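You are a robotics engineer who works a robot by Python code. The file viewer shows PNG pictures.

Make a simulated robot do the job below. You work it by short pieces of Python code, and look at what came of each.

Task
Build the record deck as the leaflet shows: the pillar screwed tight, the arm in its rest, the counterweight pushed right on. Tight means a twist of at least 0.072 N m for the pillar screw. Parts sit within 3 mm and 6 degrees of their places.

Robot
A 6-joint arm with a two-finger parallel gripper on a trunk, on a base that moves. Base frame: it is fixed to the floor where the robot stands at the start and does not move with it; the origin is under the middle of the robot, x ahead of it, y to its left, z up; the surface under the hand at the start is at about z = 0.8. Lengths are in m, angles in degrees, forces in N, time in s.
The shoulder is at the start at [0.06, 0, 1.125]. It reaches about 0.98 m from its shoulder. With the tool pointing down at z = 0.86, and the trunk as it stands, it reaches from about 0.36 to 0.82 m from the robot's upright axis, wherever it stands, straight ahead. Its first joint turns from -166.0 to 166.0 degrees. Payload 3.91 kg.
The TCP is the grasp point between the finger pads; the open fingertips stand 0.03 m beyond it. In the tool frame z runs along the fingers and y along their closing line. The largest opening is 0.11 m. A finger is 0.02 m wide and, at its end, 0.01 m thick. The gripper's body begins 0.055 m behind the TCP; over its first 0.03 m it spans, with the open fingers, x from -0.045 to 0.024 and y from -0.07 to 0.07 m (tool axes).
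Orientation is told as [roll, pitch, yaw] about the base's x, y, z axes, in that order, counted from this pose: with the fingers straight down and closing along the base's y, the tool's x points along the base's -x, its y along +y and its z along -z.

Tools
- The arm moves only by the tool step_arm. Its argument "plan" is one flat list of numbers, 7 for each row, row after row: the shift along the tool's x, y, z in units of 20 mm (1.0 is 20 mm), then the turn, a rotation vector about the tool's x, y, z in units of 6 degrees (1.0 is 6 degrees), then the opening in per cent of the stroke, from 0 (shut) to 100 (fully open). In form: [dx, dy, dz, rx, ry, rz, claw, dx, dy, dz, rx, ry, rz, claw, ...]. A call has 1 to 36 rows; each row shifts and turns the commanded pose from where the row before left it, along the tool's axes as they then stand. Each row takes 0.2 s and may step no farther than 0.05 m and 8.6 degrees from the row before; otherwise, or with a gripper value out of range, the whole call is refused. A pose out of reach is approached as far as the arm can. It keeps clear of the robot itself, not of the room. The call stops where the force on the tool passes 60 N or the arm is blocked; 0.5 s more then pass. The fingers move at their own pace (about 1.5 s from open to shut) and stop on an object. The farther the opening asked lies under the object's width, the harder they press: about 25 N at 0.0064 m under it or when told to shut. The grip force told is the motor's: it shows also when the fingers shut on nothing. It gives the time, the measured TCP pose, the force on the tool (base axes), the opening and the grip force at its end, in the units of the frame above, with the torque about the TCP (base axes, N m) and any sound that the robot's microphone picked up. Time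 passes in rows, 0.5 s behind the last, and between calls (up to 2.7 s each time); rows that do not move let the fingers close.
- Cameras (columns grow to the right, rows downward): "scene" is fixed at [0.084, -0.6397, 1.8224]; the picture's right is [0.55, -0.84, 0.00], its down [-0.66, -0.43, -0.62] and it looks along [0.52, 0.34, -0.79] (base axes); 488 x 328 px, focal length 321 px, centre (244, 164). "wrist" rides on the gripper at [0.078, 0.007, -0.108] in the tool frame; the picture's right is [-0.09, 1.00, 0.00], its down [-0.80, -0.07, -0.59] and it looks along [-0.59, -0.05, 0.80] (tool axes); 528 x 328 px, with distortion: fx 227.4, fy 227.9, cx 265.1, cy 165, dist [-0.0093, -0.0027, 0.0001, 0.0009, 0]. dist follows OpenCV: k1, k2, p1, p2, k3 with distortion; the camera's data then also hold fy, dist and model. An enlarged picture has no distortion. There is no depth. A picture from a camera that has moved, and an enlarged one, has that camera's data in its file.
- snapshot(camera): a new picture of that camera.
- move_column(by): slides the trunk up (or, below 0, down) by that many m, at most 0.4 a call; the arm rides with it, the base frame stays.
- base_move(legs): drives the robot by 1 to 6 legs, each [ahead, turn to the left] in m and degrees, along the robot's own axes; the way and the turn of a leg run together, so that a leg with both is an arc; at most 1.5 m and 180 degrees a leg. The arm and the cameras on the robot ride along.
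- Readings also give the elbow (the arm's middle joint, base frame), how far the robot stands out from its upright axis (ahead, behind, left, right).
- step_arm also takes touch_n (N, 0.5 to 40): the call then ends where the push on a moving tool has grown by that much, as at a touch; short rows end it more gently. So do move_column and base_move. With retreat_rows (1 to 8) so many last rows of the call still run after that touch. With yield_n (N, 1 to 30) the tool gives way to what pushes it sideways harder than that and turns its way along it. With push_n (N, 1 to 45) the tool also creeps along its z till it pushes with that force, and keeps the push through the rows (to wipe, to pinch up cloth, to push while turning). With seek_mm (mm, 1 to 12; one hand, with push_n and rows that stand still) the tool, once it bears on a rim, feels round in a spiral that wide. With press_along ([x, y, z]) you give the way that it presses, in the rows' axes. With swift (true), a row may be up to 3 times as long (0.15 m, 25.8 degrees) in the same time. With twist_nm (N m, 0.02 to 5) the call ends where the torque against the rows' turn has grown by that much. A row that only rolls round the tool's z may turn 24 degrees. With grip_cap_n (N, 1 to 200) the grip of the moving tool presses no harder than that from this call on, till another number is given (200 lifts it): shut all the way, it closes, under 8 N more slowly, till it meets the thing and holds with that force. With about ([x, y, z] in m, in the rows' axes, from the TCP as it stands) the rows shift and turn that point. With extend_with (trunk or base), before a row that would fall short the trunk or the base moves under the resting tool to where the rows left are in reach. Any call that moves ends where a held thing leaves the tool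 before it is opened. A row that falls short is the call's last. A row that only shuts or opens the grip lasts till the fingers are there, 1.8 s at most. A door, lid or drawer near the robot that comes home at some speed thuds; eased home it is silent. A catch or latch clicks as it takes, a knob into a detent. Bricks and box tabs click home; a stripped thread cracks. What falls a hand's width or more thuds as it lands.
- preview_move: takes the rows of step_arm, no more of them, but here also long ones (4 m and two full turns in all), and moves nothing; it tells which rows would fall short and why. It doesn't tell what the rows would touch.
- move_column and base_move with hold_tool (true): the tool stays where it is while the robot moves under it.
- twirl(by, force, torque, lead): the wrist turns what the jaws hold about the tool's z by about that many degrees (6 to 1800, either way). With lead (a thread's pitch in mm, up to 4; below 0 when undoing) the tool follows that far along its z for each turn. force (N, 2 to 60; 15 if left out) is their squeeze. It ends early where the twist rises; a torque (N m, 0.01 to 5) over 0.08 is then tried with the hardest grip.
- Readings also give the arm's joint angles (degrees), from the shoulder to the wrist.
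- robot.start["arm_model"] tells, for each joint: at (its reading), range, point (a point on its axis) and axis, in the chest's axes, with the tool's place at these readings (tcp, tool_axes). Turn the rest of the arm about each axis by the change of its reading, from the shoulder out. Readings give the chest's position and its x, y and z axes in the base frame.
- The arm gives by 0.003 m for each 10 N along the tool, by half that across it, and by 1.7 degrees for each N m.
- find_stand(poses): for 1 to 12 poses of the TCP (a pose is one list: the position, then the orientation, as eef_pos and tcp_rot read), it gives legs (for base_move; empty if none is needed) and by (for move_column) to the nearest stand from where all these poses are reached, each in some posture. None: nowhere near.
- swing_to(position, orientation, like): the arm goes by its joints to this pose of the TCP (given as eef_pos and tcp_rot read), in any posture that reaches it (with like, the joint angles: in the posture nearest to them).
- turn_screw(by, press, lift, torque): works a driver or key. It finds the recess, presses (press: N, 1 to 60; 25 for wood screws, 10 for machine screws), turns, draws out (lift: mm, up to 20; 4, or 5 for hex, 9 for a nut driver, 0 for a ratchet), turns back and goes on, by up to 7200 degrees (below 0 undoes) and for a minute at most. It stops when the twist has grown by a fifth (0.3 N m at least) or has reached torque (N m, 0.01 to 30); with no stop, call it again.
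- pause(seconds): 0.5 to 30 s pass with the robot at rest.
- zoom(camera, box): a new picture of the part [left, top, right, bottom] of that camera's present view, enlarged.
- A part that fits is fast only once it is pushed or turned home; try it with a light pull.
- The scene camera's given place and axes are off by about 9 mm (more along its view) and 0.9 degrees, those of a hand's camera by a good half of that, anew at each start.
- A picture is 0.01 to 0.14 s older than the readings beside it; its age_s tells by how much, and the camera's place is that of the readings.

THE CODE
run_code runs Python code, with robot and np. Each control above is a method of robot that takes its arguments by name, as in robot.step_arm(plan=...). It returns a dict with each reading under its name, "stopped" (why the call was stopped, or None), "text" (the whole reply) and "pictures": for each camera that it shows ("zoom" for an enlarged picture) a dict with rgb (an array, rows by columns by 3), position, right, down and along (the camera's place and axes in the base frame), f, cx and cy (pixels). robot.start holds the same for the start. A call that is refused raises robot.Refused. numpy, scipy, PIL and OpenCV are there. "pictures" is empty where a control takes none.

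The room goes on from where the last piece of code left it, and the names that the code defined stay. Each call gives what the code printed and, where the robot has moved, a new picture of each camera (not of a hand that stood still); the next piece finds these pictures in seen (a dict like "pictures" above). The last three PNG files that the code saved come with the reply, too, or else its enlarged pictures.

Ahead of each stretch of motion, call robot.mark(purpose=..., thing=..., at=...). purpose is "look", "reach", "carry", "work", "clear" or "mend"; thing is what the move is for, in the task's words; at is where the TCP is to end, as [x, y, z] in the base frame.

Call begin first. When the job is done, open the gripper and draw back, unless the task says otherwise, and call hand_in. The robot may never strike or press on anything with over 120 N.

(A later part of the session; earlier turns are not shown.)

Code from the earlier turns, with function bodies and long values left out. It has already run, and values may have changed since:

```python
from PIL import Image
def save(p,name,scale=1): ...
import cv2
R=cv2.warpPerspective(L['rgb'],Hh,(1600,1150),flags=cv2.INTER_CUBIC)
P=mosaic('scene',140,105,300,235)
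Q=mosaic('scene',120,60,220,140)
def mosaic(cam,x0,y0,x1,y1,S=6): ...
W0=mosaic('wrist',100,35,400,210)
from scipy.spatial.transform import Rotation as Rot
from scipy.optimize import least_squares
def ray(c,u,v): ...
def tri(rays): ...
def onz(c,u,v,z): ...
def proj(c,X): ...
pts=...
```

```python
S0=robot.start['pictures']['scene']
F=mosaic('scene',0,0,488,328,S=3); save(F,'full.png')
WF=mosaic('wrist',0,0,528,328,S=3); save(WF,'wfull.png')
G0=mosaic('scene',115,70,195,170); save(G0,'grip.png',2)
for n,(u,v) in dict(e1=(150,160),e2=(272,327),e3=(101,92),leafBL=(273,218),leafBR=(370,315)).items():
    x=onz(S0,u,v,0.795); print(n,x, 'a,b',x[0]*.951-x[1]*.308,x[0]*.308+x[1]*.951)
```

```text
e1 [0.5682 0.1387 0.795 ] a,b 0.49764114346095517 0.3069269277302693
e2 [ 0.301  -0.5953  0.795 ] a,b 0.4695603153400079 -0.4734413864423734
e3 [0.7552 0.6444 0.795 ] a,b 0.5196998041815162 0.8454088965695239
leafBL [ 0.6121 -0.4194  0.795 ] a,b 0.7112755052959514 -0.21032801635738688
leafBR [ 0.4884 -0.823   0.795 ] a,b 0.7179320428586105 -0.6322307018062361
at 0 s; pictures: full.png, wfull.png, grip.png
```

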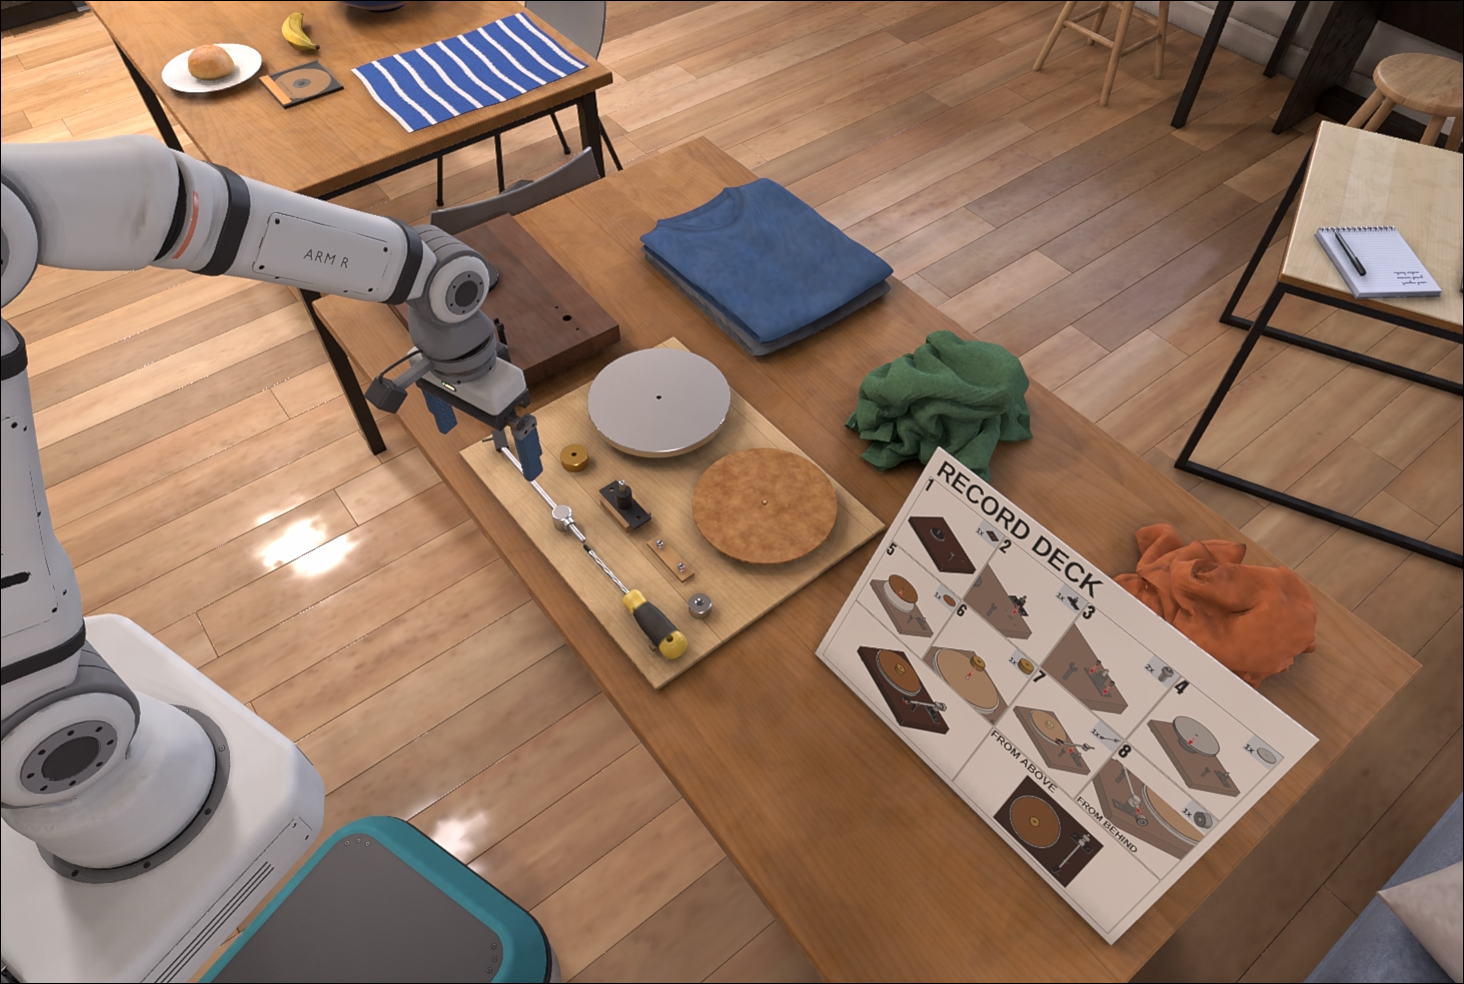

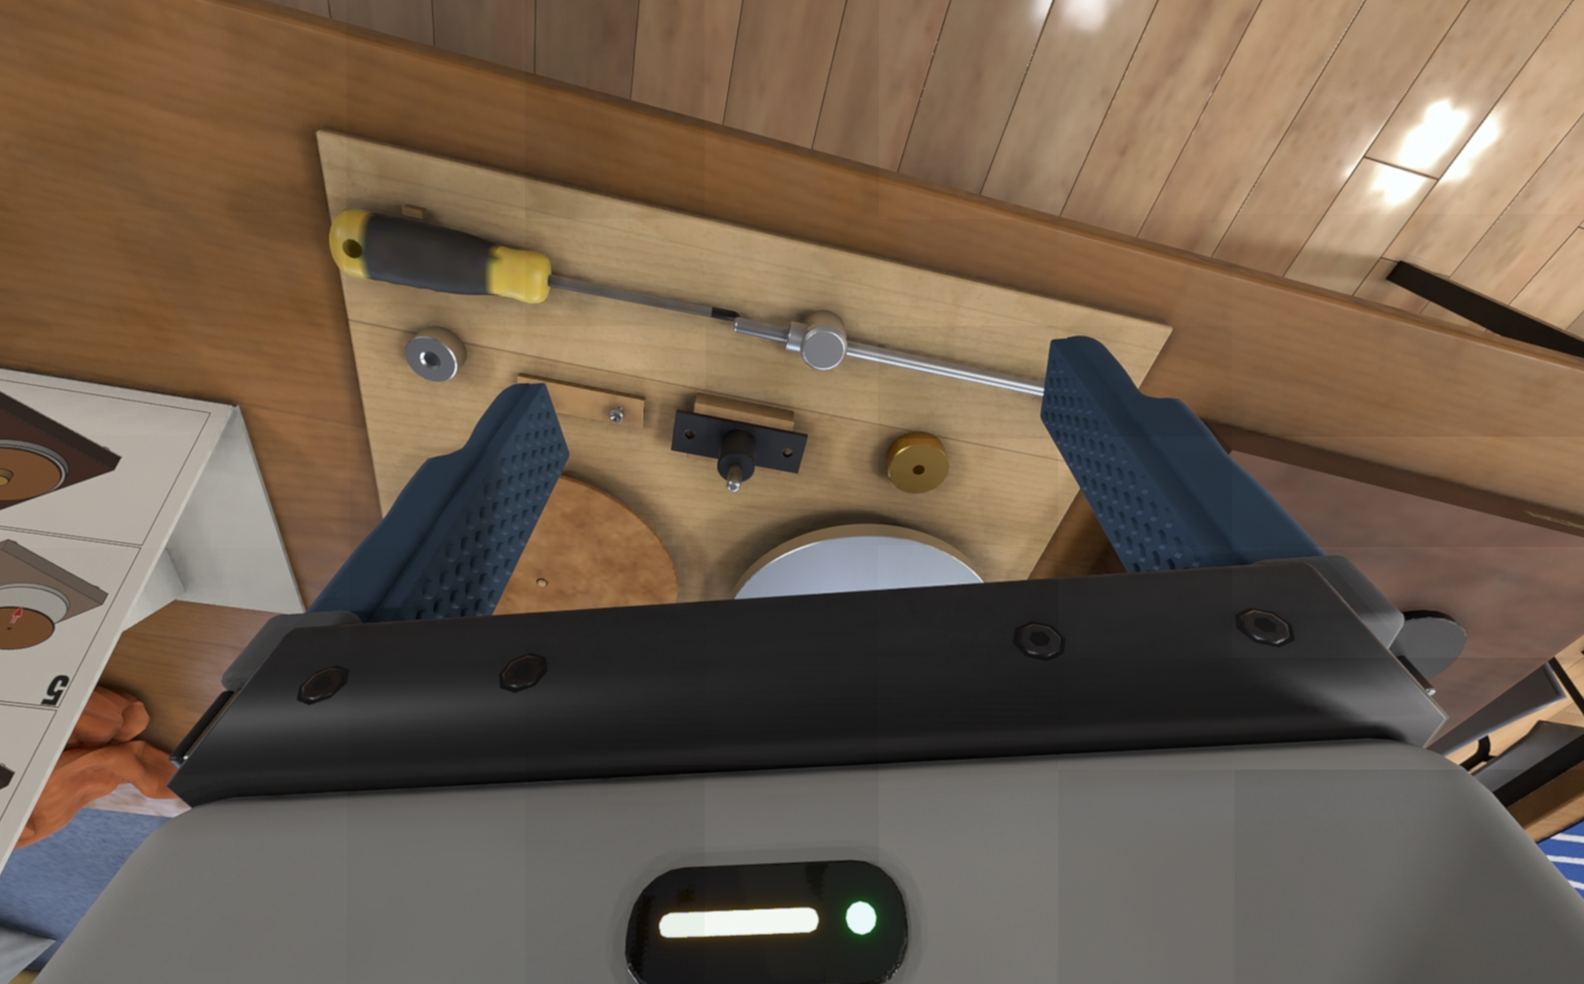

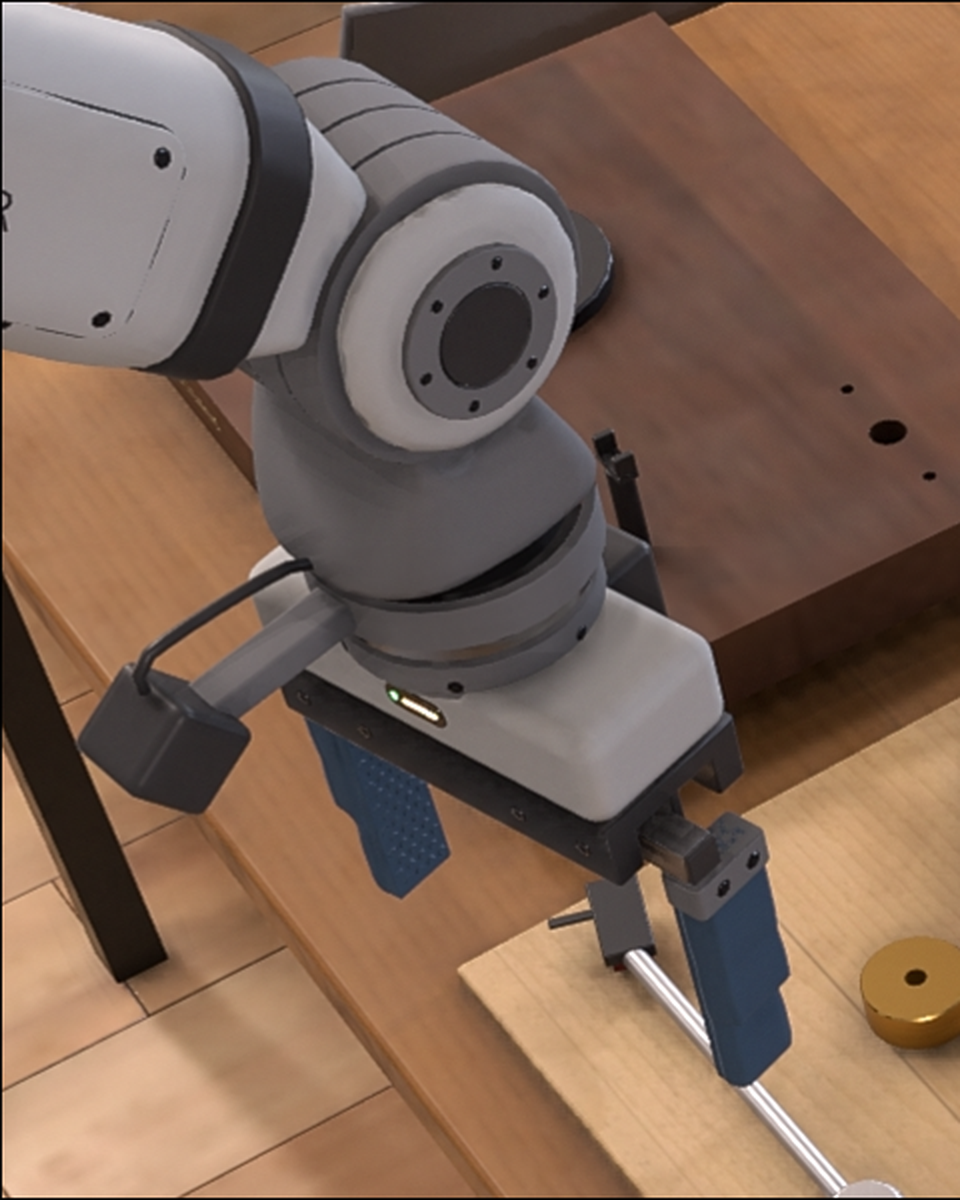

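```python
R0=np.diag([-1.,1,-1])
def rpy2R(r): return Rot.from_euler('xyz',r,degrees=True).as_matrix()@R0
def R2rpy(R): return Rot.from_matrix(R@R0.T).as_euler('xyz',degrees=True)
def camR(c):
    M=np.stack([c['right'],c['down'],c['along']],1); u,_,vt=np.linalg.svd(M); return u@vt
st=robot.start
Rt=rpy2R(st['tcp_rot']); pt=np.array(st['eef_pos'])
RCT=Rt.T@camR(W0); PCT=Rt.T@(W0['position']-pt); print(RCT,PCT)
def toolray(c,u,v):
    d=RCT@np.array([(u-c['cx'])/c['f'],(v-c['cy'])/c['f'],1]); return PCT,d
for (u,v,y) in [(490,557,-.055),(539,698,-.055),(1501,470,.055),(1481,623,.055),(386,1018,-.055),(1657,932,.055)]:
    o,d=toolray(W0,u,v); print((u,v),o+d*(y-o[1])/d[1])
am=st['arm_model']; JI=[0,1,3,4,5,6]
q0=np.array(am['at']); AX=np.array(am['axis']); PT=np.array(am['point']); RNG=np.array(am['range'])
def fk(q,full=False):
    Rr=np.eye(3); t=np.zeros(3); ps=[]
    for k,j in enumerate(JI):
        ps.append(Rr@PT[j]+t)
        Rj=Rot.from_rotvec(AX[j]/np.linalg.norm(AX[j])*np.radians(q[k]-q0[j])).as_matrix()
        t=t+Rr@(PT[j]-Rj@PT[j]); Rr=Rr@Rj
    p=Rr@np.array(am['tcp'])+t; Rq=Rr@R0
    return (p,Rq,ps) if full else (p,Rq)
def ik(p,Rq,chest,qi,head=0):
    Hc=Rot.from_euler('z',head,degrees=True).as_matrix()
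    pl=Hc.T@(np.asarray(p)-chest); Rl=Hc.T@Rq
    def f(q):
        a,b=fk(q); return np.r_[(a-pl)*10,Rot.from_matrix(Rl.T@b).as_rotvec()]
    s=least_squares(f,qi,x_scale=30); return s.x,np.linalg.norm(s.fun)
def Rfrom(z,y):
    z=np.array(z,float);z/=np.linalg.norm(z);y=np.array(y,float);y-=z*(y@z);y/=np.linalg.norm(y);return np.stack([np.cross(y,z),y,z],1)
def hdir(deg): return np.array([np.cos(np.radians(deg)),np.sin(np.radians(deg)),0])
UP=np.array([0,0,1.])
def Rdown(yaw): return rpy2R([0,0,yaw])
qs=q0[JI]
for bx,by in [(0.2,0),(0.24,0),(0.2,0.08)]:
    ch=np.array([bx,by,1.125]); print('base',bx,by)
    tests={'pil pick':([.649,-.101,.86],Rdown(-18)),'pil place':([.88,.18,.875],Rdown(-20)),'screwing':([.89,.21,1.03],Rdown(-20)),'puck place':([.87,.36,.90],Rdown(-20)),'hub':([.587,-.045,.84],Rdown(72)),
     'driver':([.505,-.28,.83],Rfrom(hdir(72)*np.cos(.35)-UP*np.sin(.35),hdir(162)))}
    for d in (-40,-18,10,40):
        tests['platter%d'%d]=(np.array([.8185,-.0367,.85])-hdir(d)*.09,Rfrom(hdir(d)*np.cos(.15)-UP*np.sin(.15),UP))
    for d in (-70,-45,-18):
        tests['mat%d'%d]=(np.array([.748,-.256,.85])-hdir(d)*.09,Rfrom(hdir(d)*np.cos(.15)-UP*np.sin(.15),UP))
    for d in (-20,10,40):
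        tests['place%d'%d]=(np.array([.87,.36,.86])-hdir(d)*.09,Rfrom(hdir(d),UP))
    for n,(p,Rq) in tests.items():
        q,e=ik(p,Rq,ch,qs); print('  ',n,np.round(q),round(e,3))
```

```text
[[-0.0875 -0.8007 -0.5926]
 [ 0.9962 -0.0717 -0.0502]
 [-0.0023 -0.5947  0.8039]] [ 0.0777  0.0064 -0.1084]
(490, 557) [ 0.0124 -0.055   0.0287]
(539, 698) [-0.0066 -0.055   0.029 ]
(1501, 470) [0.0141 0.055  0.0261]
(1481, 623) [-0.004   0.055   0.0255]
(386, 1018) [-0.0068 -0.055  -0.023 ]
(1657, 932) [-0.0045  0.055  -0.0249]
base 0.2 0
   pil pick [ 15.  38. 128.  -0.  14.   3.] 0.0
   pil place [-16.  57.  78.  -0.  45.  36.] 0.0
   screwing [-18.  47.  70.  -0.  63.  38.] 0.0
   puck place [-31.  64.  59.  -0.  58.  51.] 0.0
   hub [  8.  39. 139.   0.   2. -80.] 0.0
   driver [  68.   66.  101.   38.   80. -172.] 0.0
   platter-40 [-24.  66. 122.  64. -85.  97.] 0.0
   platter-18 [ -11.   68.  133.   29. -100.  100.] 0.0
   platter10 [  18.   68.  133.  152.  101. -100.] 0.0
   platter40 [ 34.  66. 116. 106.  82. -92.] 0.0
   mat-70 [ -3.  66. 119.  72. -83.  95.] 0.0
   mat-45 [ 10.  68. 133.  35. -99. 102.] 0.0
   mat-18 [  38.   69.  136.  -21. -105.   81.] 0.0
   place-20 [-54.  75.  83.  75. -84.  69.] 0.0
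   place10 [-44.  70. 107.  34. -88.  88.] 0.0
   place40 [-24.  69. 111. -16. -91.  90.] 0.0
base 0.24 0
   pil pick [ 16.  36. 135.  -0.   9.   2.] 0.0
   pil place [-17.  52.  87.  -0.  40.  37.] 0.0
   screwing [-20.  41.  81.  -0.  58.  40.] 0.0
   puck place [-32.  58.  70.  -0.  52.  52.] 0.0
   hub [  9.  38. 146.  -0.  -4. -81.] 0.0
   driver [  73.   65.  104.   34.   79. -174.] 0.0
   platter-40 [-27.  67. 127.  66. -87. 103.] 0.0
   platter-18 [ -13.   70.  138.   32. -106.  105.] 0.0
   platter10 [  21.   70.  138.  148.  106. -105.] 0.0
   platter40 [ 37.  66. 121. 104.  83. -97.] 0.0
   mat-70 [ -3.  66. 125.  72. -85. 100.] 0.0
   mat-45 [  11.   70.  138.   34. -105.  106.] 0.0
   mat-18 [  44.   71.  139.  -27. -108.   76.] 0.0
   place-20 [-58.  74.  88.  78. -86.  72.] 0.0
   place10 [-48.  69. 112.  38. -91.  91.] 0.0
   place40 [-26.  69. 117. -14. -96.  89.] 0.0
base 0.2 0.08
   pil pick [ 25.  40. 123.  -0.  17.  -7.] 0.0
   pil place [-9. 55. 82. -0. 43. 29.] 0.0
   screwing [-12.  44.  76.  -0.  60.  32.] 0.0
   puck place [-25.  58.  71.  -0.  51.  45.] 0.0
   hub [ 21.  39. 136.   0.   5. -93.] 0.0
   driver [  71.   70.   86.   34.   89. -166.] 0.0
   platter-40 [-12.  66. 126.  51. -89.  99.] 0.0
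   platter-18 [   5.   68.  134.   13. -103.   95.] 0.0
   platter10 [  32.   67.  129.  139.   93. -101.] 0.0
   platter40 [ 42.  67. 108.  97.  81. -85.] 0.0
   mat-70 [  9.  66. 118.  61. -83.  94.] 0.0
   mat-45 [ 25.  67. 130.  20. -98.  96.] 0.0
   mat-18 [ 49.  67. 128. -31. -94.  82.] 0.0
   place-20 [-49.  72.  96.  69. -86.  79.] 0.0
   place10 [-36.  69. 116.  26. -94.  92.] 0.0
   place40 [-13.  69. 115. 153.  94. -92.] 0.0
at 0 s; pictures: none, as the robot has not moved
```

```python
V={}  # stored views
V['s0P']=P; V['s0Q']=Q; V['w0']=W0; V['w0F']=WF; V['s0G']=G0; V['s0F']=F
LOG=[]
def show(r):
    global last
    last=r; LOG.append({k:v for k,v in r.items() if k!='pictures'})
    print(r['text'])
robot.mark(purpose='reach',thing='pillar',at=[0.70,-0.053,1.069])
r=robot.base_move(legs=[[0.2,0]]); show(r)
```

```text
time_s: 1.9
eef_pos: [0.7009, -0.0522, 1.0691]
tcp_rot: [-0.1, 0.1, 0.0]
wrist_force: [0.3, 0.7, 0.5]
ft_torque: [0.04, 0.0, 0.0]
finger_gap: 0.1101
grip_force: 0.0
joint angles: [6.8, 16.0, 0.0, 117.0, 0.0, 47.0, -6.8]
elbow: [0.4064, -0.0166, 1.4967]
trunk travel left (down, up): [-0.55, 0.06]
robot x, y, heading: [0.1987, 0.0006, -0.1]
stands out: [0.551, 0.26, 0.263, 0.263]
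chest position: [0.2009, 0.0003, 1.1245]
chest axes: [[1.0, 0.0, -0.001], [0.0, 1.0, 0.0], [0.001, 0.0, 1.0]]
at 2 s; pictures: scene, wrist
```

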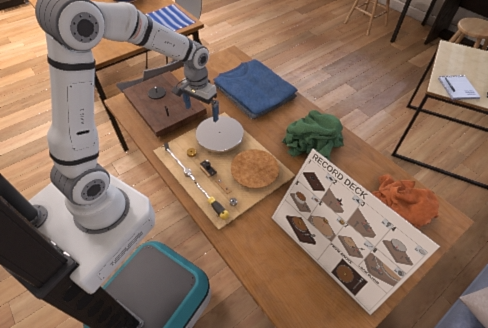

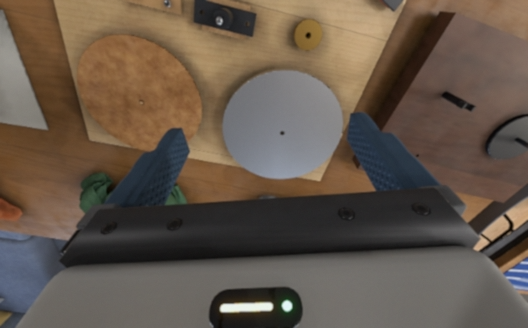

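```python
def grab(name,cam,box,S=6,scale=1,fn=None):
    d=mosaic(cam,*box,S=S); d['cam']=cam; d['pos']=np.array(last['eef_pos']); d['rpy']=np.array(last['tcp_rot']); d['gap']=last['finger_gap']; V[name]=d
    save(d,fn or name+'.png',scale); return d
for k in V:
    V[k]['cam']='wrist' if k[0]=='w' else 'scene'; V[k]['pos']=np.array(st['eef_pos']); V[k]['rpy']=np.array(st['tcp_rot']); V[k]['gap']=0.1101
grab('w1a','wrist',(60,0,350,190));
grab('w1b','wrist',(320,0,528,210));
grab('s1','scene',(110,55,235,175),scale=2);
```

```text
at 2 s; pictures: w1a.png, w1b.png, s1.png
```

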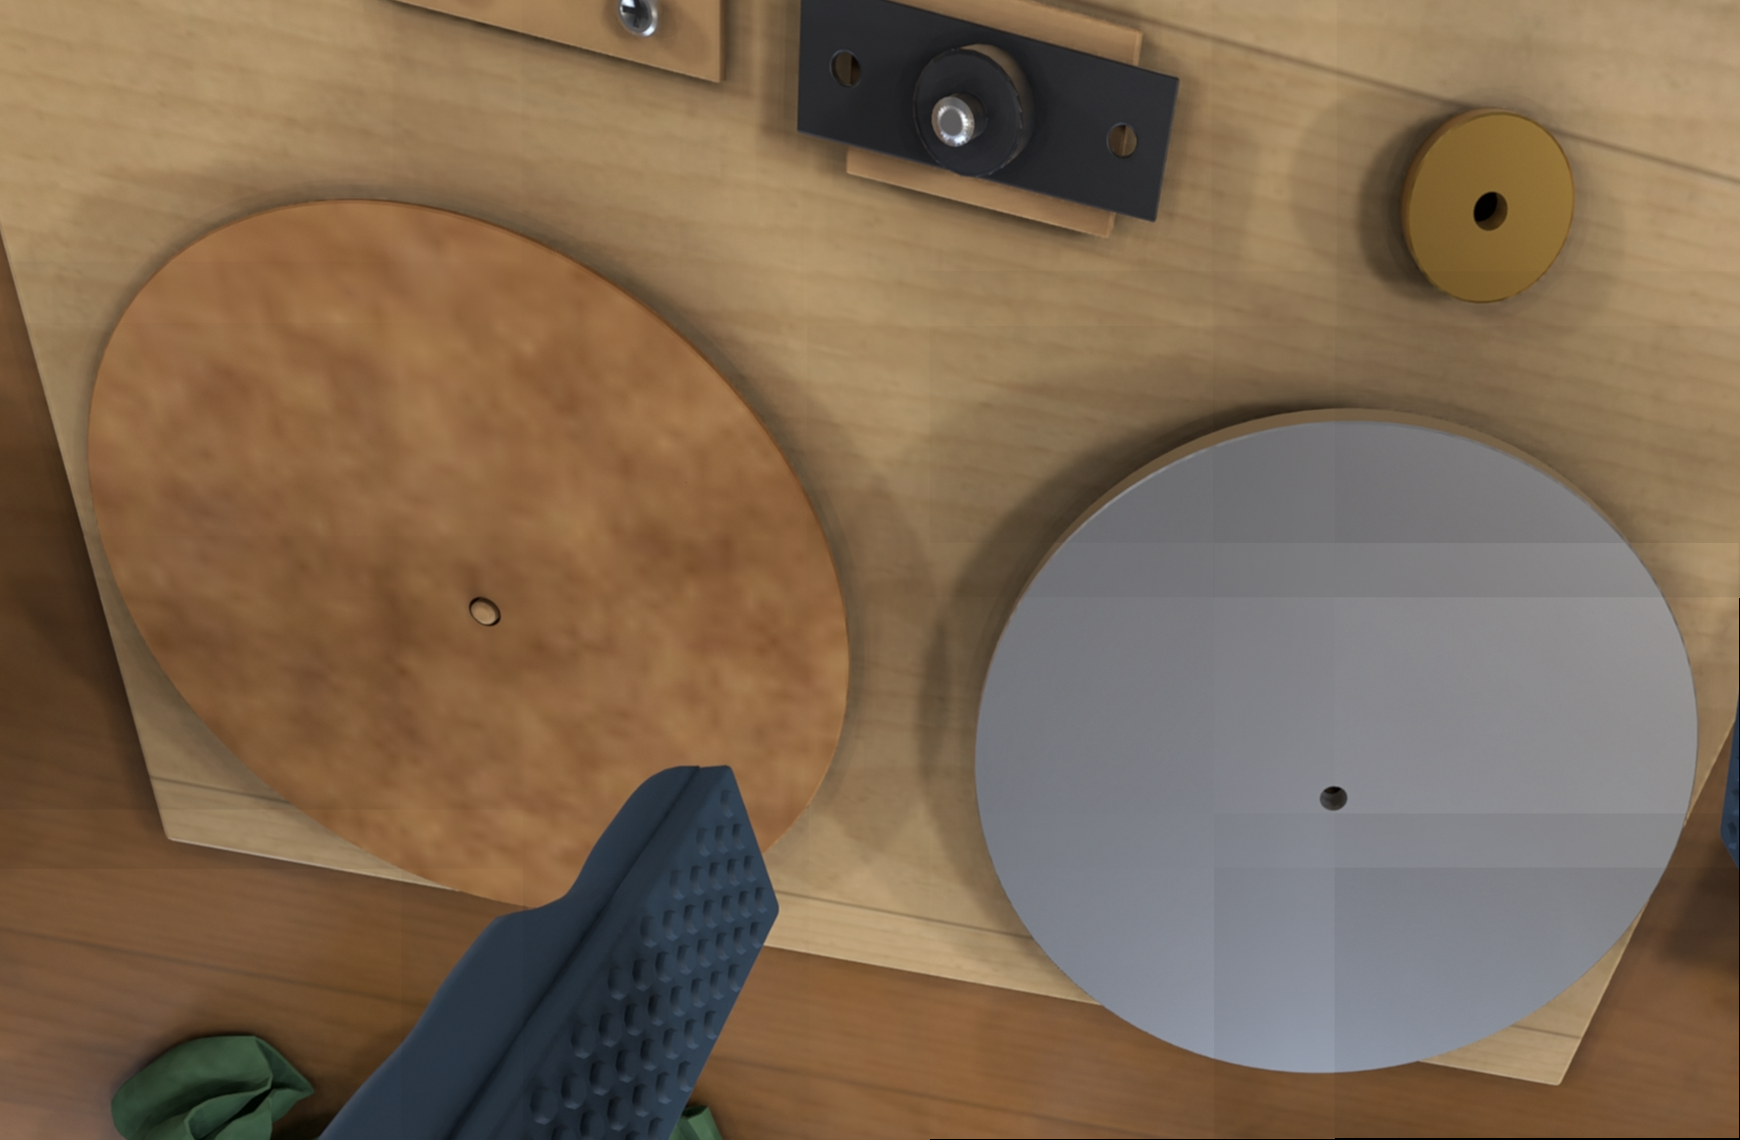

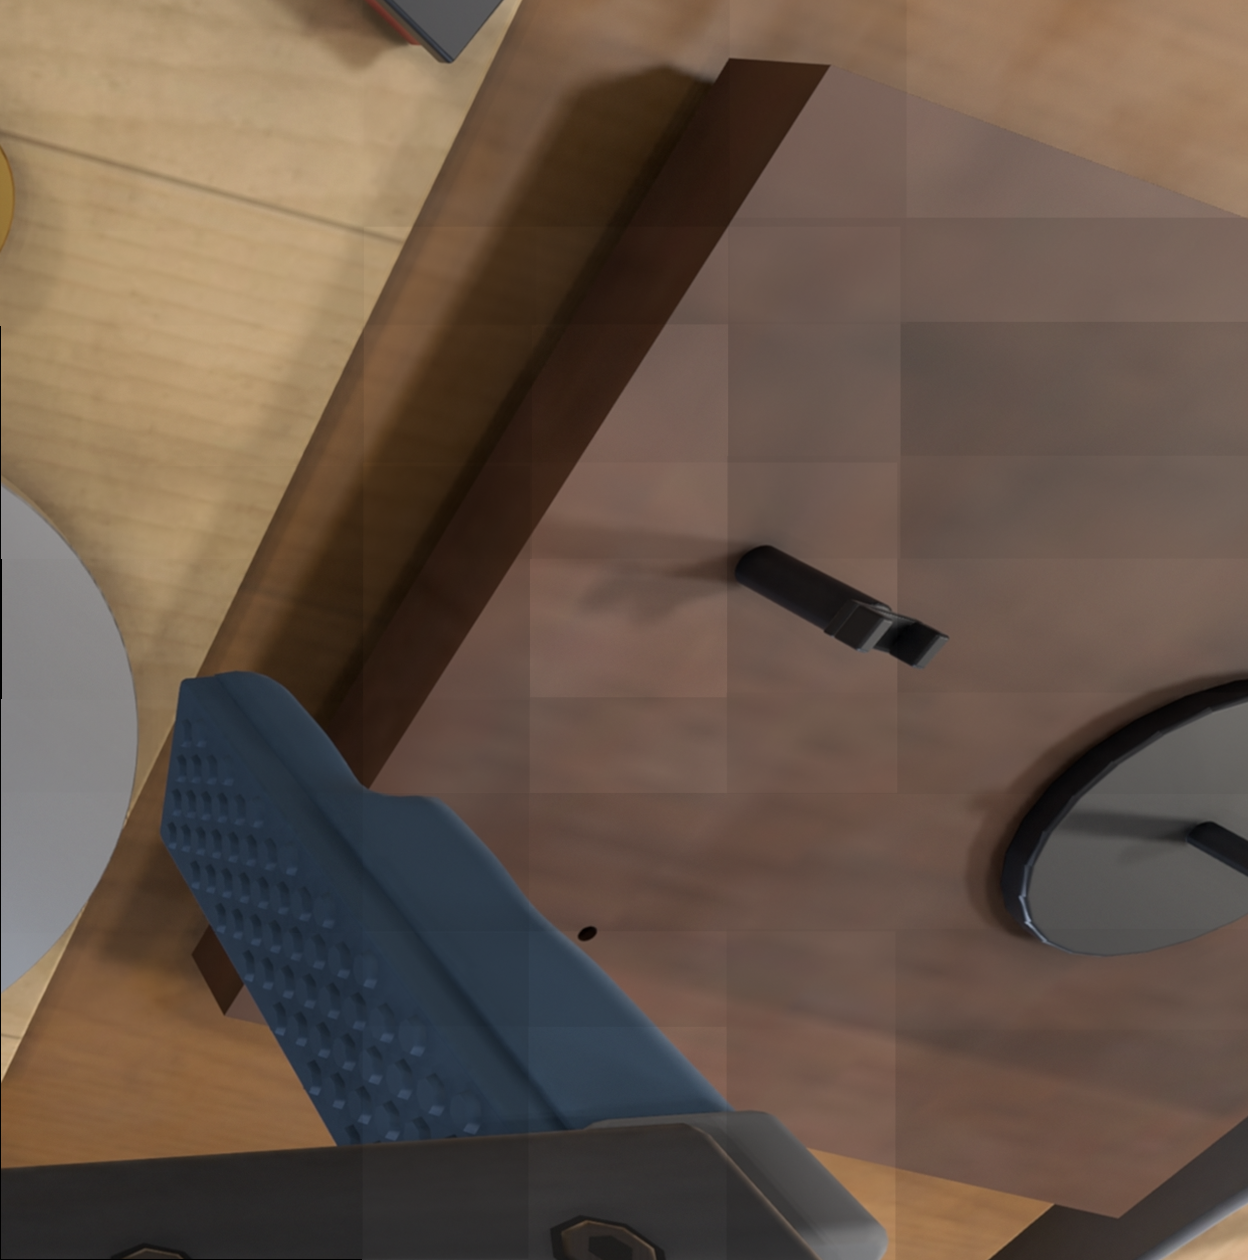

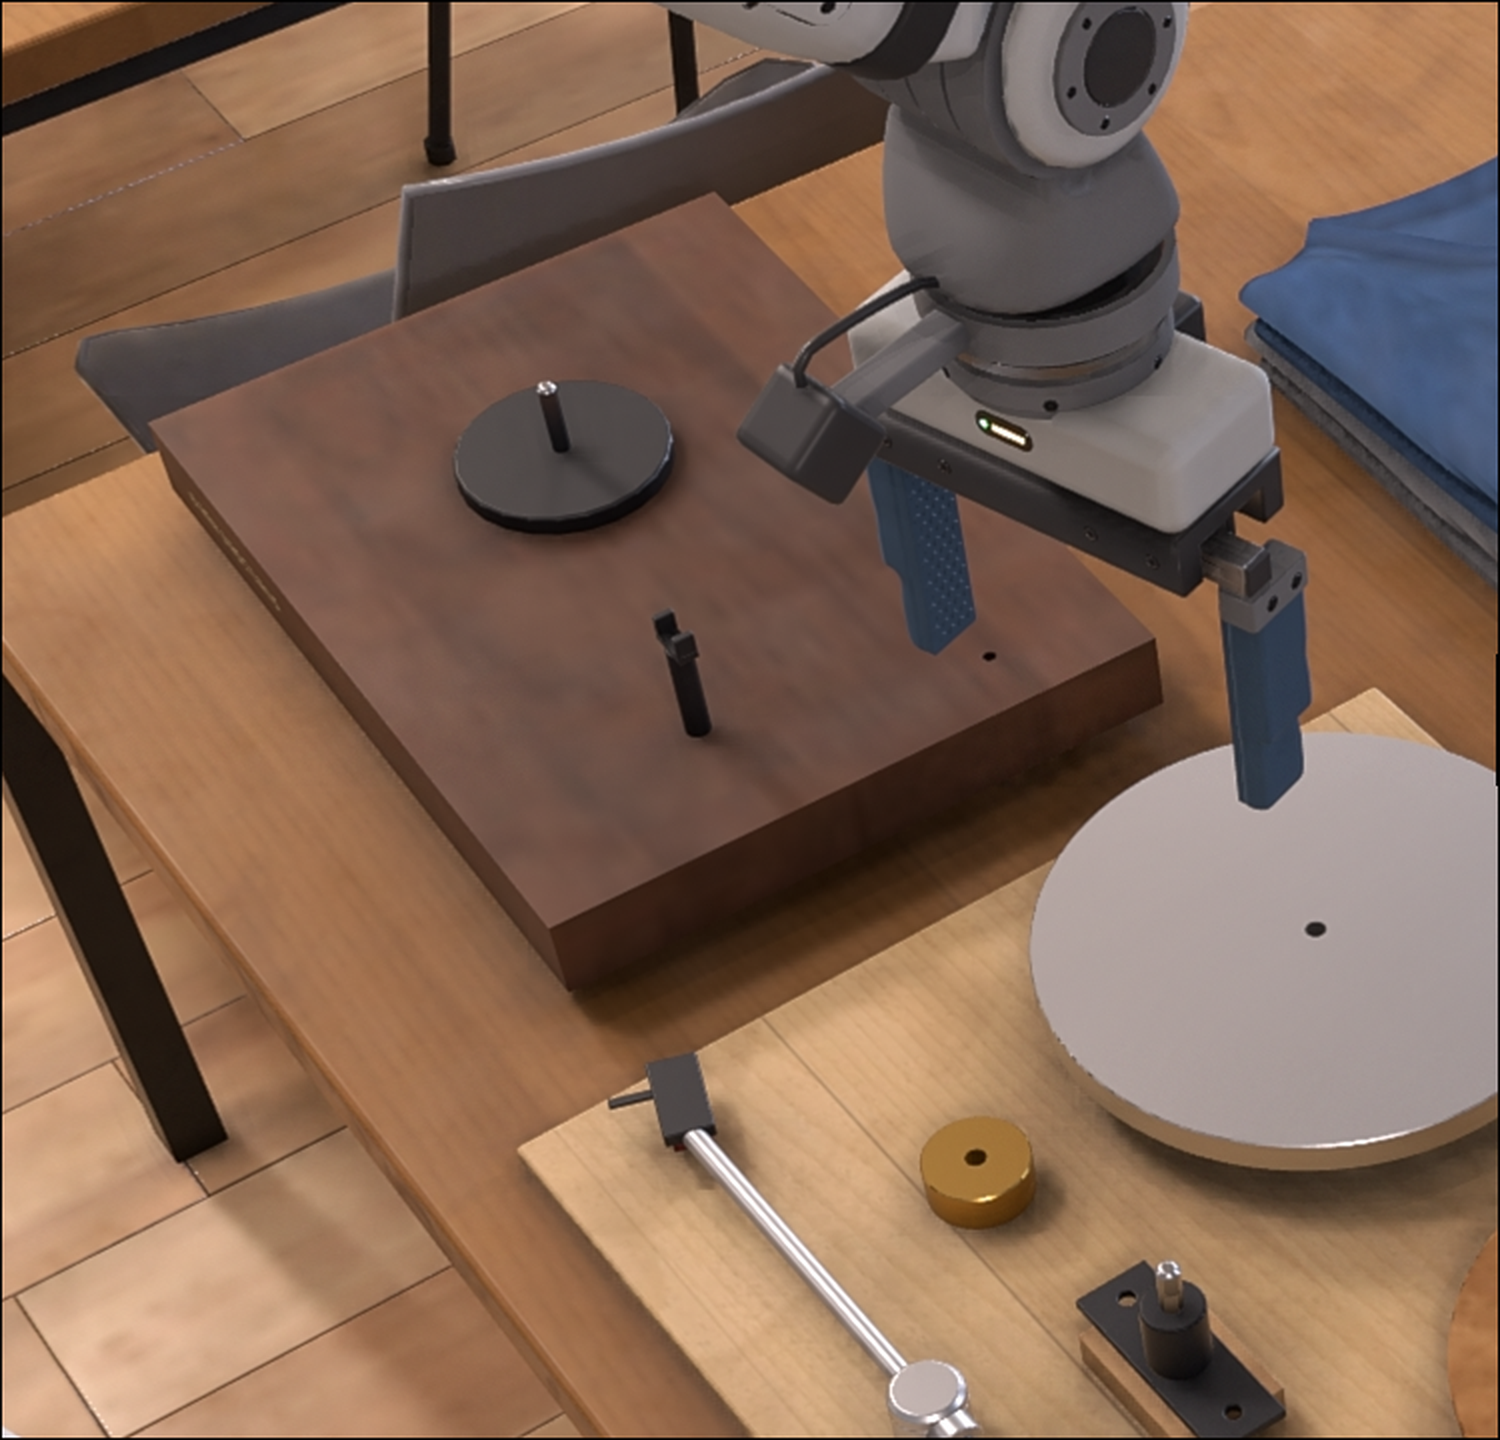

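```python
OBS={}
def add(view,scale=1,**kw):
    for k,(u,v) in kw.items(): OBS[(view,k)]=(u/scale,v/scale)
for k,(a,b) in pts.items():
    if k in('dneck','dtip','stub'): continue
    add('s0P',1.6,**{k:a}); add('w0',1,**{k:b})
add('s0P',1.6,plat=(764,263),c3=(811,72),c4=(1488,679),s2=(835,803),sb1=(726,728),sb2=(761,703),sb3=(878,826),sb4=(841,849))
add('w0',1,fLp=(490,557),fLm=(539,698),fRp=(1501,470),fRm=(1481,623),sb1=(690,589),sb2=(684,645))
add('w1a',1,pin=(953,119),phL=(1122,140),phR=(846,68),puck=(1490,211),mat=(485,611),plat=(1333,798),pc1=(1178,78),pc3=(798,131),pc4=(1156,221),c3=(1560,1084),c4=(168,838),sb2=(720,81))
add('w1b',1,pD=(830,65),pDb=(729,58),pB=(225,1014),pBb=(192,955),pA=(1119,1217),h1=(587,933),rest1=(876,634),rest2=(934,650),spb=(1201,834))
add('s1',2,pA=(714,192),pB=(1155,638),pBb=(1163,702),pD=(551,927),pDb=(568,989),pE=(149,424),h2=(989,656),spt=(546,386),spb=(561,446),rest1=(684,639),rest2=(663,615),plat=(1315,929),puck=(975,1157),c2=(519,1150),c3=(1375,688))
add('s0Q',2,h1=(787,509),h0=(827,552),h2=(869,596),pA=(595,132),pB=(1033,577))
add('s0G',2,fLm=(790,1040),fRm=(450,853),fRp=(406,897))
add('s1',2,fRm=(976,618),fRp=(938,654))
del OBS[('s0G','fLm')]
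TOOLPTS={'fLp':(0.01,-1,0.03),'fLm':(-0.01,-1,0.03),'fRp':(0.01,1,0.03),'fRm':(-0.01,1,0.03)}
LEVEL=[['pA','pB','pD','pE','h0','h1','h2'],['c1','c2','c3','c4'],['pBb','pDb'],['phL','phR','pc1','pc2','pc3','pc4'],['s1','s2'],['sb1','sb2','sb3','sb4'],['rest1','rest2']]
VERT=[('spt','spb'),('pB','pBb'),('pD','pDb')]
MID=[('h0','h1','h2'),('pin','phL','phR')]
PRIOR={}
X={}; CAL=dict(s=np.zeros(6),w=np.zeros(6),f=np.array([0.0095,0.03]))
def posekey(v): return tuple(np.round(np.r_[v['pos'],v['rpy']],4))
DP={}
def toolpose(v,dp=None):
    Rq=rpy2R(v['rpy']); p=np.array(v['pos'])
    if dp is None: dp=DP.get(posekey(v),np.zeros(6))
    return p+dp[:3],Rot.from_rotvec(dp[3:]).as_matrix()@Rq
def truecam(v,cal=None,dp=None):
    cal=cal or CAL
    if v['cam']=='scene':
        Rc=camR(v)@Rot.from_rotvec(cal['s'][3:]).as_matrix(); pc=np.array(v['position'])+cal['s'][:3]
    else:
        if dp is None: dp=DP.get(posekey(v),np.zeros(6))
        Rr=camR(v)@RCT.T; pr=np.array(v['position'])-Rr@PCT
        Rr=Rot.from_rotvec(dp[3:]).as_matrix()@Rr; pr=pr+dp[:3]
        Rc=Rr@RCT@Rot.from_rotvec(cal['w'][3:]).as_matrix(); pc=pr+Rr@(PCT+cal['w'][:3])
    return dict(position=pc,right=Rc[:,0],down=Rc[:,1],along=Rc[:,2],f=v['f'],cx=v['cx'],cy=v['cy'])
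def BA(verbose=True,sp=0.0005,sr=np.radians(0.07)):
    names=sorted({k for (_,k) in OBS if k not in TOOLPTS}); views=sorted({v for v,_ in OBS})
    keys=sorted({posekey(V[v]) for v,k in OBS if V[v]['cam']=='wrist' or k in TOOLPTS})
    for n in names:
        if n not in X:
            rs=[ray(truecam(V[v]),*OBS[(v,k)]) for (v,k) in OBS if k==n]
            if len(rs)>1 and max(np.linalg.norm(a[0]-rs[0][0]) for a in rs)>0.03: X[n]=tri(rs)[0]
            else: X[n]=rs[0][0]+rs[0][1]*(0.83-rs[0][0][2])/rs[0][1][2]
    x0=np.r_[CAL['s'],CAL['w'],CAL['f'],np.concatenate([DP.get(k,np.zeros(6)) for k in keys]),np.concatenate([X[n] for n in names])]
    ni={n:i for i,n in enumerate(names)}; ki={k:i for i,k in enumerate(keys)}
    byv={v:[k for (vv,k) in OBS if vv==v] for v in views}; pk={v:posekey(V[v]) for v in views}
    Xi=np.array([X[n] for n in names])
    def unpack(x): return dict(s=x[:6],w=x[6:12],f=x[12:14]),x[14:14+6*len(keys)].reshape(-1,6),x[14+6*len(keys):].reshape(-1,3)
    def res(x,det=False):
        cal,dp,Xs=unpack(x); out=[]; dd={}
        for v in views:
            d=dp[ki[pk[v]]] if pk[v] in ki else np.zeros(6)
            c=truecam(V[v],cal,d); Ps=[]
            for k in byv[v]:
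                if k in TOOLPTS:
                    t=TOOLPTS[k]
                    if V[v]['cam']=='wrist':
                        Rr=camR(V[v])@RCT.T; pr=np.array(V[v]['position'])-Rr@PCT+d[:3]; Rr=Rot.from_rotvec(d[3:]).as_matrix()@Rr
                    else: pr,Rr=toolpose(V[v],d)
                    Ps.append(pr+Rr@np.array([np.sign(t[0])*cal['f'][0],t[1]*V[v]['gap']/2,cal['f'][1]]))
                else: Ps.append(Xs[ni[k]])
            e=proj(c,np.array(Ps))-np.array([OBS[(v,k)] for k in byv[v]])
            sg=np.array([2.0 if k in TOOLPTS else 1.0 for k in byv[v]])[:,None]*(1.5 if V[v]['cam']=='wrist' else 0.9)
            out.append((e/sg).ravel())
            if det:
                for k,ee in zip(byv[v],e): dd[(v,k)]=ee
        if det: return dd
        out+= [cal['s'][:3]/0.009,cal['s'][3:]/np.radians(0.9),cal['w'][:3]/0.004,cal['w'][3:]/np.radians(0.5),(cal['f']-[0.0095,0.03])/[0.001,0.0007],(dp[:,:3]/sp).ravel(),(dp[:,3:]/sr).ravel()]
        for g in LEVEL:
            zz=np.array([Xs[ni[n],2] for n in g if n in ni]); out.append((zz-zz.mean())/0.0002)
        for a,b in VERT:
            if a in ni and b in ni: out.append((Xs[ni[a],:2]-Xs[ni[b],:2])/0.0002)
        for a,b,c_ in MID:
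            if a in ni and b in ni and c_ in ni: out.append((Xs[ni[a],:2]-(Xs[ni[b],:2]+Xs[ni[c_],:2])/2)/0.0002)
        for n,(val,sg) in PRIOR.items():
            if n in ni: out.append((Xs[ni[n]]-val)/sg)
        out.append(((Xs-Xi)/0.3).ravel())
        return np.concatenate(out)
    s=least_squares(res,x0,x_scale=0.001,loss='soft_l1',f_scale=2.0,max_nfev=30)
    cal,dp,Xs=unpack(s.x); CAL.update({k:v.copy() for k,v in cal.items()})
    for k in keys: DP[k]=dp[ki[k]].copy()
    for n in names: X[n]=Xs[ni[n]].copy()
    C=np.linalg.inv(s.jac.T@s.jac); sd=np.sqrt(np.diag(C)); SD=unpack(sd)
    print('cost',s.cost,'n',len(OBS)); print('scene',CAL['s'][:3]*1e3,np.degrees(CAL['s'][3:])); print('wrist',CAL['w'][:3]*1e3,np.degrees(CAL['w'][3:]),'sd',SD[0]['w'][:3]*1e3,np.degrees(SD[0]['w'][3:]),'f',CAL['f'])
    for k,e in res(s.x,True).items():
        if np.linalg.norm(e)>3: print('  big',k,np.round(e,1))
    if verbose:
        for n in (names if verbose is True else verbose): print(n,X[n],np.round(SD[2][ni[n]]*1e3,1))
import time; t=time.time(); BA(); print(time.time()-t, DP)
```

```text
cost 229.10302606059818 n 89
scene [-8.3422 -2.3185 -1.1135] [ 0.2048 -0.0424  0.0798]
wrist [-2.6541 -1.0463 -1.2556] [-0.3257  0.0988  0.314 ] sd [0.4807 0.5838 2.3377] [0.1606 0.1831 0.1398] f [0.0094 0.0266]
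  big ('s1', 'pE') [-0.2 -5.7]
  big ('s1', 'spt') [ 7.2 33.5]
  big ('s1', 'rest1') [ 9.7 -9.7]
  big ('s1', 'rest2') [11.1 -7.5]
  big ('s1', 'fRp') [-3.4 -1.3]
  big ('w0', 'fLp') [3.2 0. ]
c1 [ 0.4605 -0.2851  0.8034] [1.1 1.4 3. ]
c2 [0.6039 0.1575 0.8035] [1.2 1.8 3.1]
c3 [0.9587 0.0431 0.8035] [2.4 1.7 3.1]
c4 [ 0.813  -0.3994  0.8034] [1.8 2.  3.1]
cw [ 0.5745 -0.2676  0.8232] [1.1 1.3 3. ]
dhole [ 0.5075 -0.2723  0.838 ] [1.  1.3 3. ]
h0 [0.8684 0.1747 0.8472] [2.  1.7 3.2]
h1 [0.8771 0.2013 0.8473] [2.  1.8 3.2]
h2 [0.8587 0.1465 0.8471] [2.1 1.7 3.2]
hub [ 0.5846 -0.0461  0.8324] [1.1 0.9 3.2]
mat [ 0.7431 -0.2549  0.8297] [1.4 1.3 3. ]
pA [1.019  0.4238 0.8473] [3.  3.2 3.2]
pB [0.8982 0.0994 0.8473] [2.1 1.4 3.2]
pBb [0.8982 0.0993 0.8154] [2.1 1.4 3.3]
pD [0.6627 0.1845 0.8473] [1.1 1.5 3.2]
pDb [0.6627 0.1844 0.8155] [1.1 1.5 3.3]
pE [0.7872 0.5145 0.8472] [5.4 6.  3.2]
pc1 [ 0.6434 -0.0597  0.8256] [0.9 0.8 2.9]
pc2 [ 0.6188 -0.1357  0.8256] [1.  0.9 2.9]
pc3 [ 0.6455 -0.1439  0.8256] [1.  0.9 2.9]
pc4 [ 0.67   -0.0679  0.8256] [1.  0.8 2.9]
phL [ 0.6536 -0.0733  0.8257] [0.9 0.8 2.9]
phR [ 0.6352 -0.1304  0.8256] [0.9 0.9 2.9]
pin [ 0.6442 -0.1019  0.8701] [0.9 0.8 2.8]
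plat [ 0.8135 -0.0354  0.8407] [1.6 1.  3.2]
puck [0.6747 0.0077 0.826 ] [1.  0.9 3. ]
rest1 [0.7398 0.1582 0.9457] [11.4 20.6 23.2]
rest2 [0.7439 0.17   0.9457] [11.8 21.8 23.2]
s1 [ 0.6217 -0.1737  0.8199] [1.1 1.  3.1]
s2 [ 0.6072 -0.2174  0.8199] [1.3 1.3 3.1]
sb1 [ 0.6166 -0.1562  0.8128] [1. 1. 3.]
sb2 [ 0.6353 -0.1617  0.8129] [1. 1. 3.]
sb3 [ 0.6112 -0.2347  0.8129] [1.2 1.3 3. ]
sb4 [ 0.5945 -0.2287  0.8129] [1.2 1.3 3. ]
spb [0.855  0.3568 0.8528] [3.5 5.4 5.3]
spt [0.855  0.3569 0.8505] [ 3.6  5.4 26.8]
10.9224214553833 {(np.float64(0.4994), np.float64(-0.053), np.float64(1.069), np.float64(-0.1), np.float64(0.0), np.float64(0.0)): array([ 0.0001, -0.0013, -0.0001, -0.0001,  0.0012, -0.0007]), (np.float64(0.7009), np.float64(-0.0522), np.float64(1.0691), np.float64(-0.1), np.float64(0.1), np.float64(0.0)): array([ 0.0004, -0.0004,  0.0011, -0.    , -0.0016, -0.0002])}
at 2 s; pictures: none, as the robot has not moved
```

```python
from scipy.spatial.transform import Slerp
def cur(): return np.array(last['eef_pos']),rpy2R(last['tcp_rot'])
CLAW=100.
def path(wps,v=0.04,w=8.0,blend=0.04,start=None,ease=True):
    # wps: list of (p,R,claw); returns list of poses
    p0,Rr=start or cur(); nodes=[(np.array(p0,float),Rr,CLAW)]
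    for p,Rq,c in wps:
        nodes.append((nodes[-1][0] if p is None else np.array(p,float),nodes[-1][1] if Rq is None else Rq,nodes[-1][2] if c is None else c))
    L=[max(np.linalg.norm(b[0]-a[0])/v,np.degrees(Rot.from_matrix(a[1].T@b[1]).magnitude())/w,1e-3) for a,b in zip(nodes,nodes[1:])]
    s=np.r_[0,np.cumsum(L)]; sl=Slerp(s,Rot.from_matrix([n[1] for n in nodes])); Pn=np.array([n[0] for n in nodes]); Cn=[n[2] for n in nodes]
    def lin(t): return np.array([np.interp(t,s,Pn[:,k]) for k in range(3)])
    def at(t):
        p=lin(t); Rq=sl([min(max(t,0),s[-1])])[0]
        for i in range(1,len(nodes)-1):
            b=min(blend/v,L[i-1]/2,L[i]/2)
            if b>1e-6 and abs(t-s[i])<b:
                u=(t-s[i]+b)/(2*b); p=(1-u)**2*lin(s[i]-b)+2*u*(1-u)*Pn[i]+u*u*lin(s[i]+b)
                rv=(1-u)**2*(sl([s[i]])[0].inv()*sl([s[i]-b])[0]).as_rotvec()+u*u*(sl([s[i]])[0].inv()*sl([min(s[i]+b,s[-1])])[0]).as_rotvec()
                Rq=sl([s[i]])[0]*Rot.from_rotvec(rv)
        return p,Rq.as_matrix(),float(np.interp(t,s,Cn))
    T=s[-1]; n=1
    while True:
        wt=np.array([min(1,(i+1)/3,(n-i)/3) for i in range(n)]) if ease else np.ones(n)
        if wt.sum()>=T-1e-6: break
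        n+=1
    ts=np.cumsum(wt)/wt.sum()*T
    return [(p0,Rr,CLAW)]+[at(t) for t in ts]
def rows(poses):
    out=[]
    for a,b in zip(poses,poses[1:]):
        out.append(list(a[1].T@(b[0]-a[0])/0.02)+list(np.degrees(Rot.from_matrix(a[1].T@b[1]).as_rotvec())/6)+[min(100,max(0,b[2]))])
    return out
def jcheck(poses,q=None,every=1):
    q=np.array(last['joint angles'])[JI] if q is None else q; ch=np.array(last['chest position']); hd=last['robot x, y, heading'][2]; Q=[]
    for p,Rq,_ in poses:
        q,e=ik(p,Rq,ch,q,hd); Q.append(np.r_[q,e])
    Q=np.array(Q); print('q min',Q.min(0).round(1),'max',Q.max(0).round(1),'maxstep',np.abs(np.diff(Q,axis=0)).max(0).round(1),'end',Q[-1].round(1)); return Q
def run(rw,**kw):
    global CLAW
    r=robot.step_arm(plan=[float(x) for row in rw for x in row],**kw); CLAW=rw[-1][6]; brief(r); return r
def brief(r):
    global last
    last=r; LOG.append({k:v for k,v in r.items() if k!='pictures'})
    skip=('elbow','trunk travel','robot x','stands out','chest')
    print(' | '.join(l for l in r['text'].split('\n') if not l.startswith(skip)))
def go(wps,v=0.04,w=8.0,blend=0.04,still=0,ease=True,**kw):
    rw=rows(path(wps,v,w,blend,ease=ease)); rw+=[[0]*6+[rw[-1][6]]]*still
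    assert len(rw)<=36,len(rw)
    return run(rw,**kw)
def pct(g): return g/0.11*100
tgt=np.array([0.6442,-0.1019,0.915])
robot.mark(purpose='reach',thing='pillar',at=[0.6442,-0.1019,0.862])
r=go([(tgt+[0,0,0.04],Rdown(-17.9),42),(tgt,None,42)])
```

```text
time_s: 3.6 | eef_pos: [0.6441, -0.1016, 0.9151] | tcp_rot: [-0.1, -0.1, -17.9] | wrist_force: [0.5, 0.0, 0.2] | ft_torque: [0.01, 0.03, 0.02] | finger_gap: 0.0465 | grip_force: 0.0 | joint angles: [14.8, 29.8, 0.0, 129.8, 0.0, 20.4, 3.1] | joints allow a turn about the tool's z of: [170.0, -170.0]
at 4 s; pictures: scene, wrist
```

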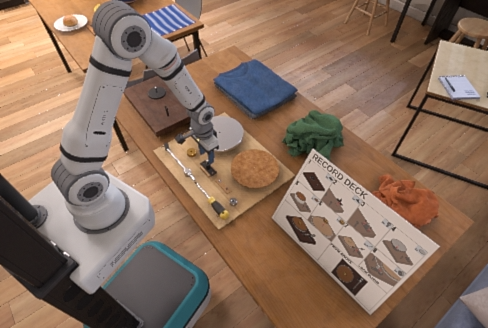

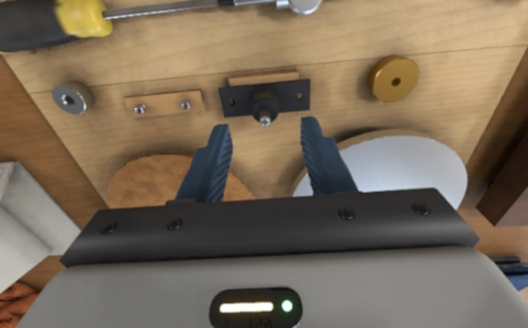

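```python
grab('w2','wrist',(40,40,340,205));
grab('w2b','wrist',(280,0,528,215));
grab('s2','scene',(150,85,255,215),scale=2);
```

```text
at 4 s; pictures: w2.png, w2b.png, s2.png
```

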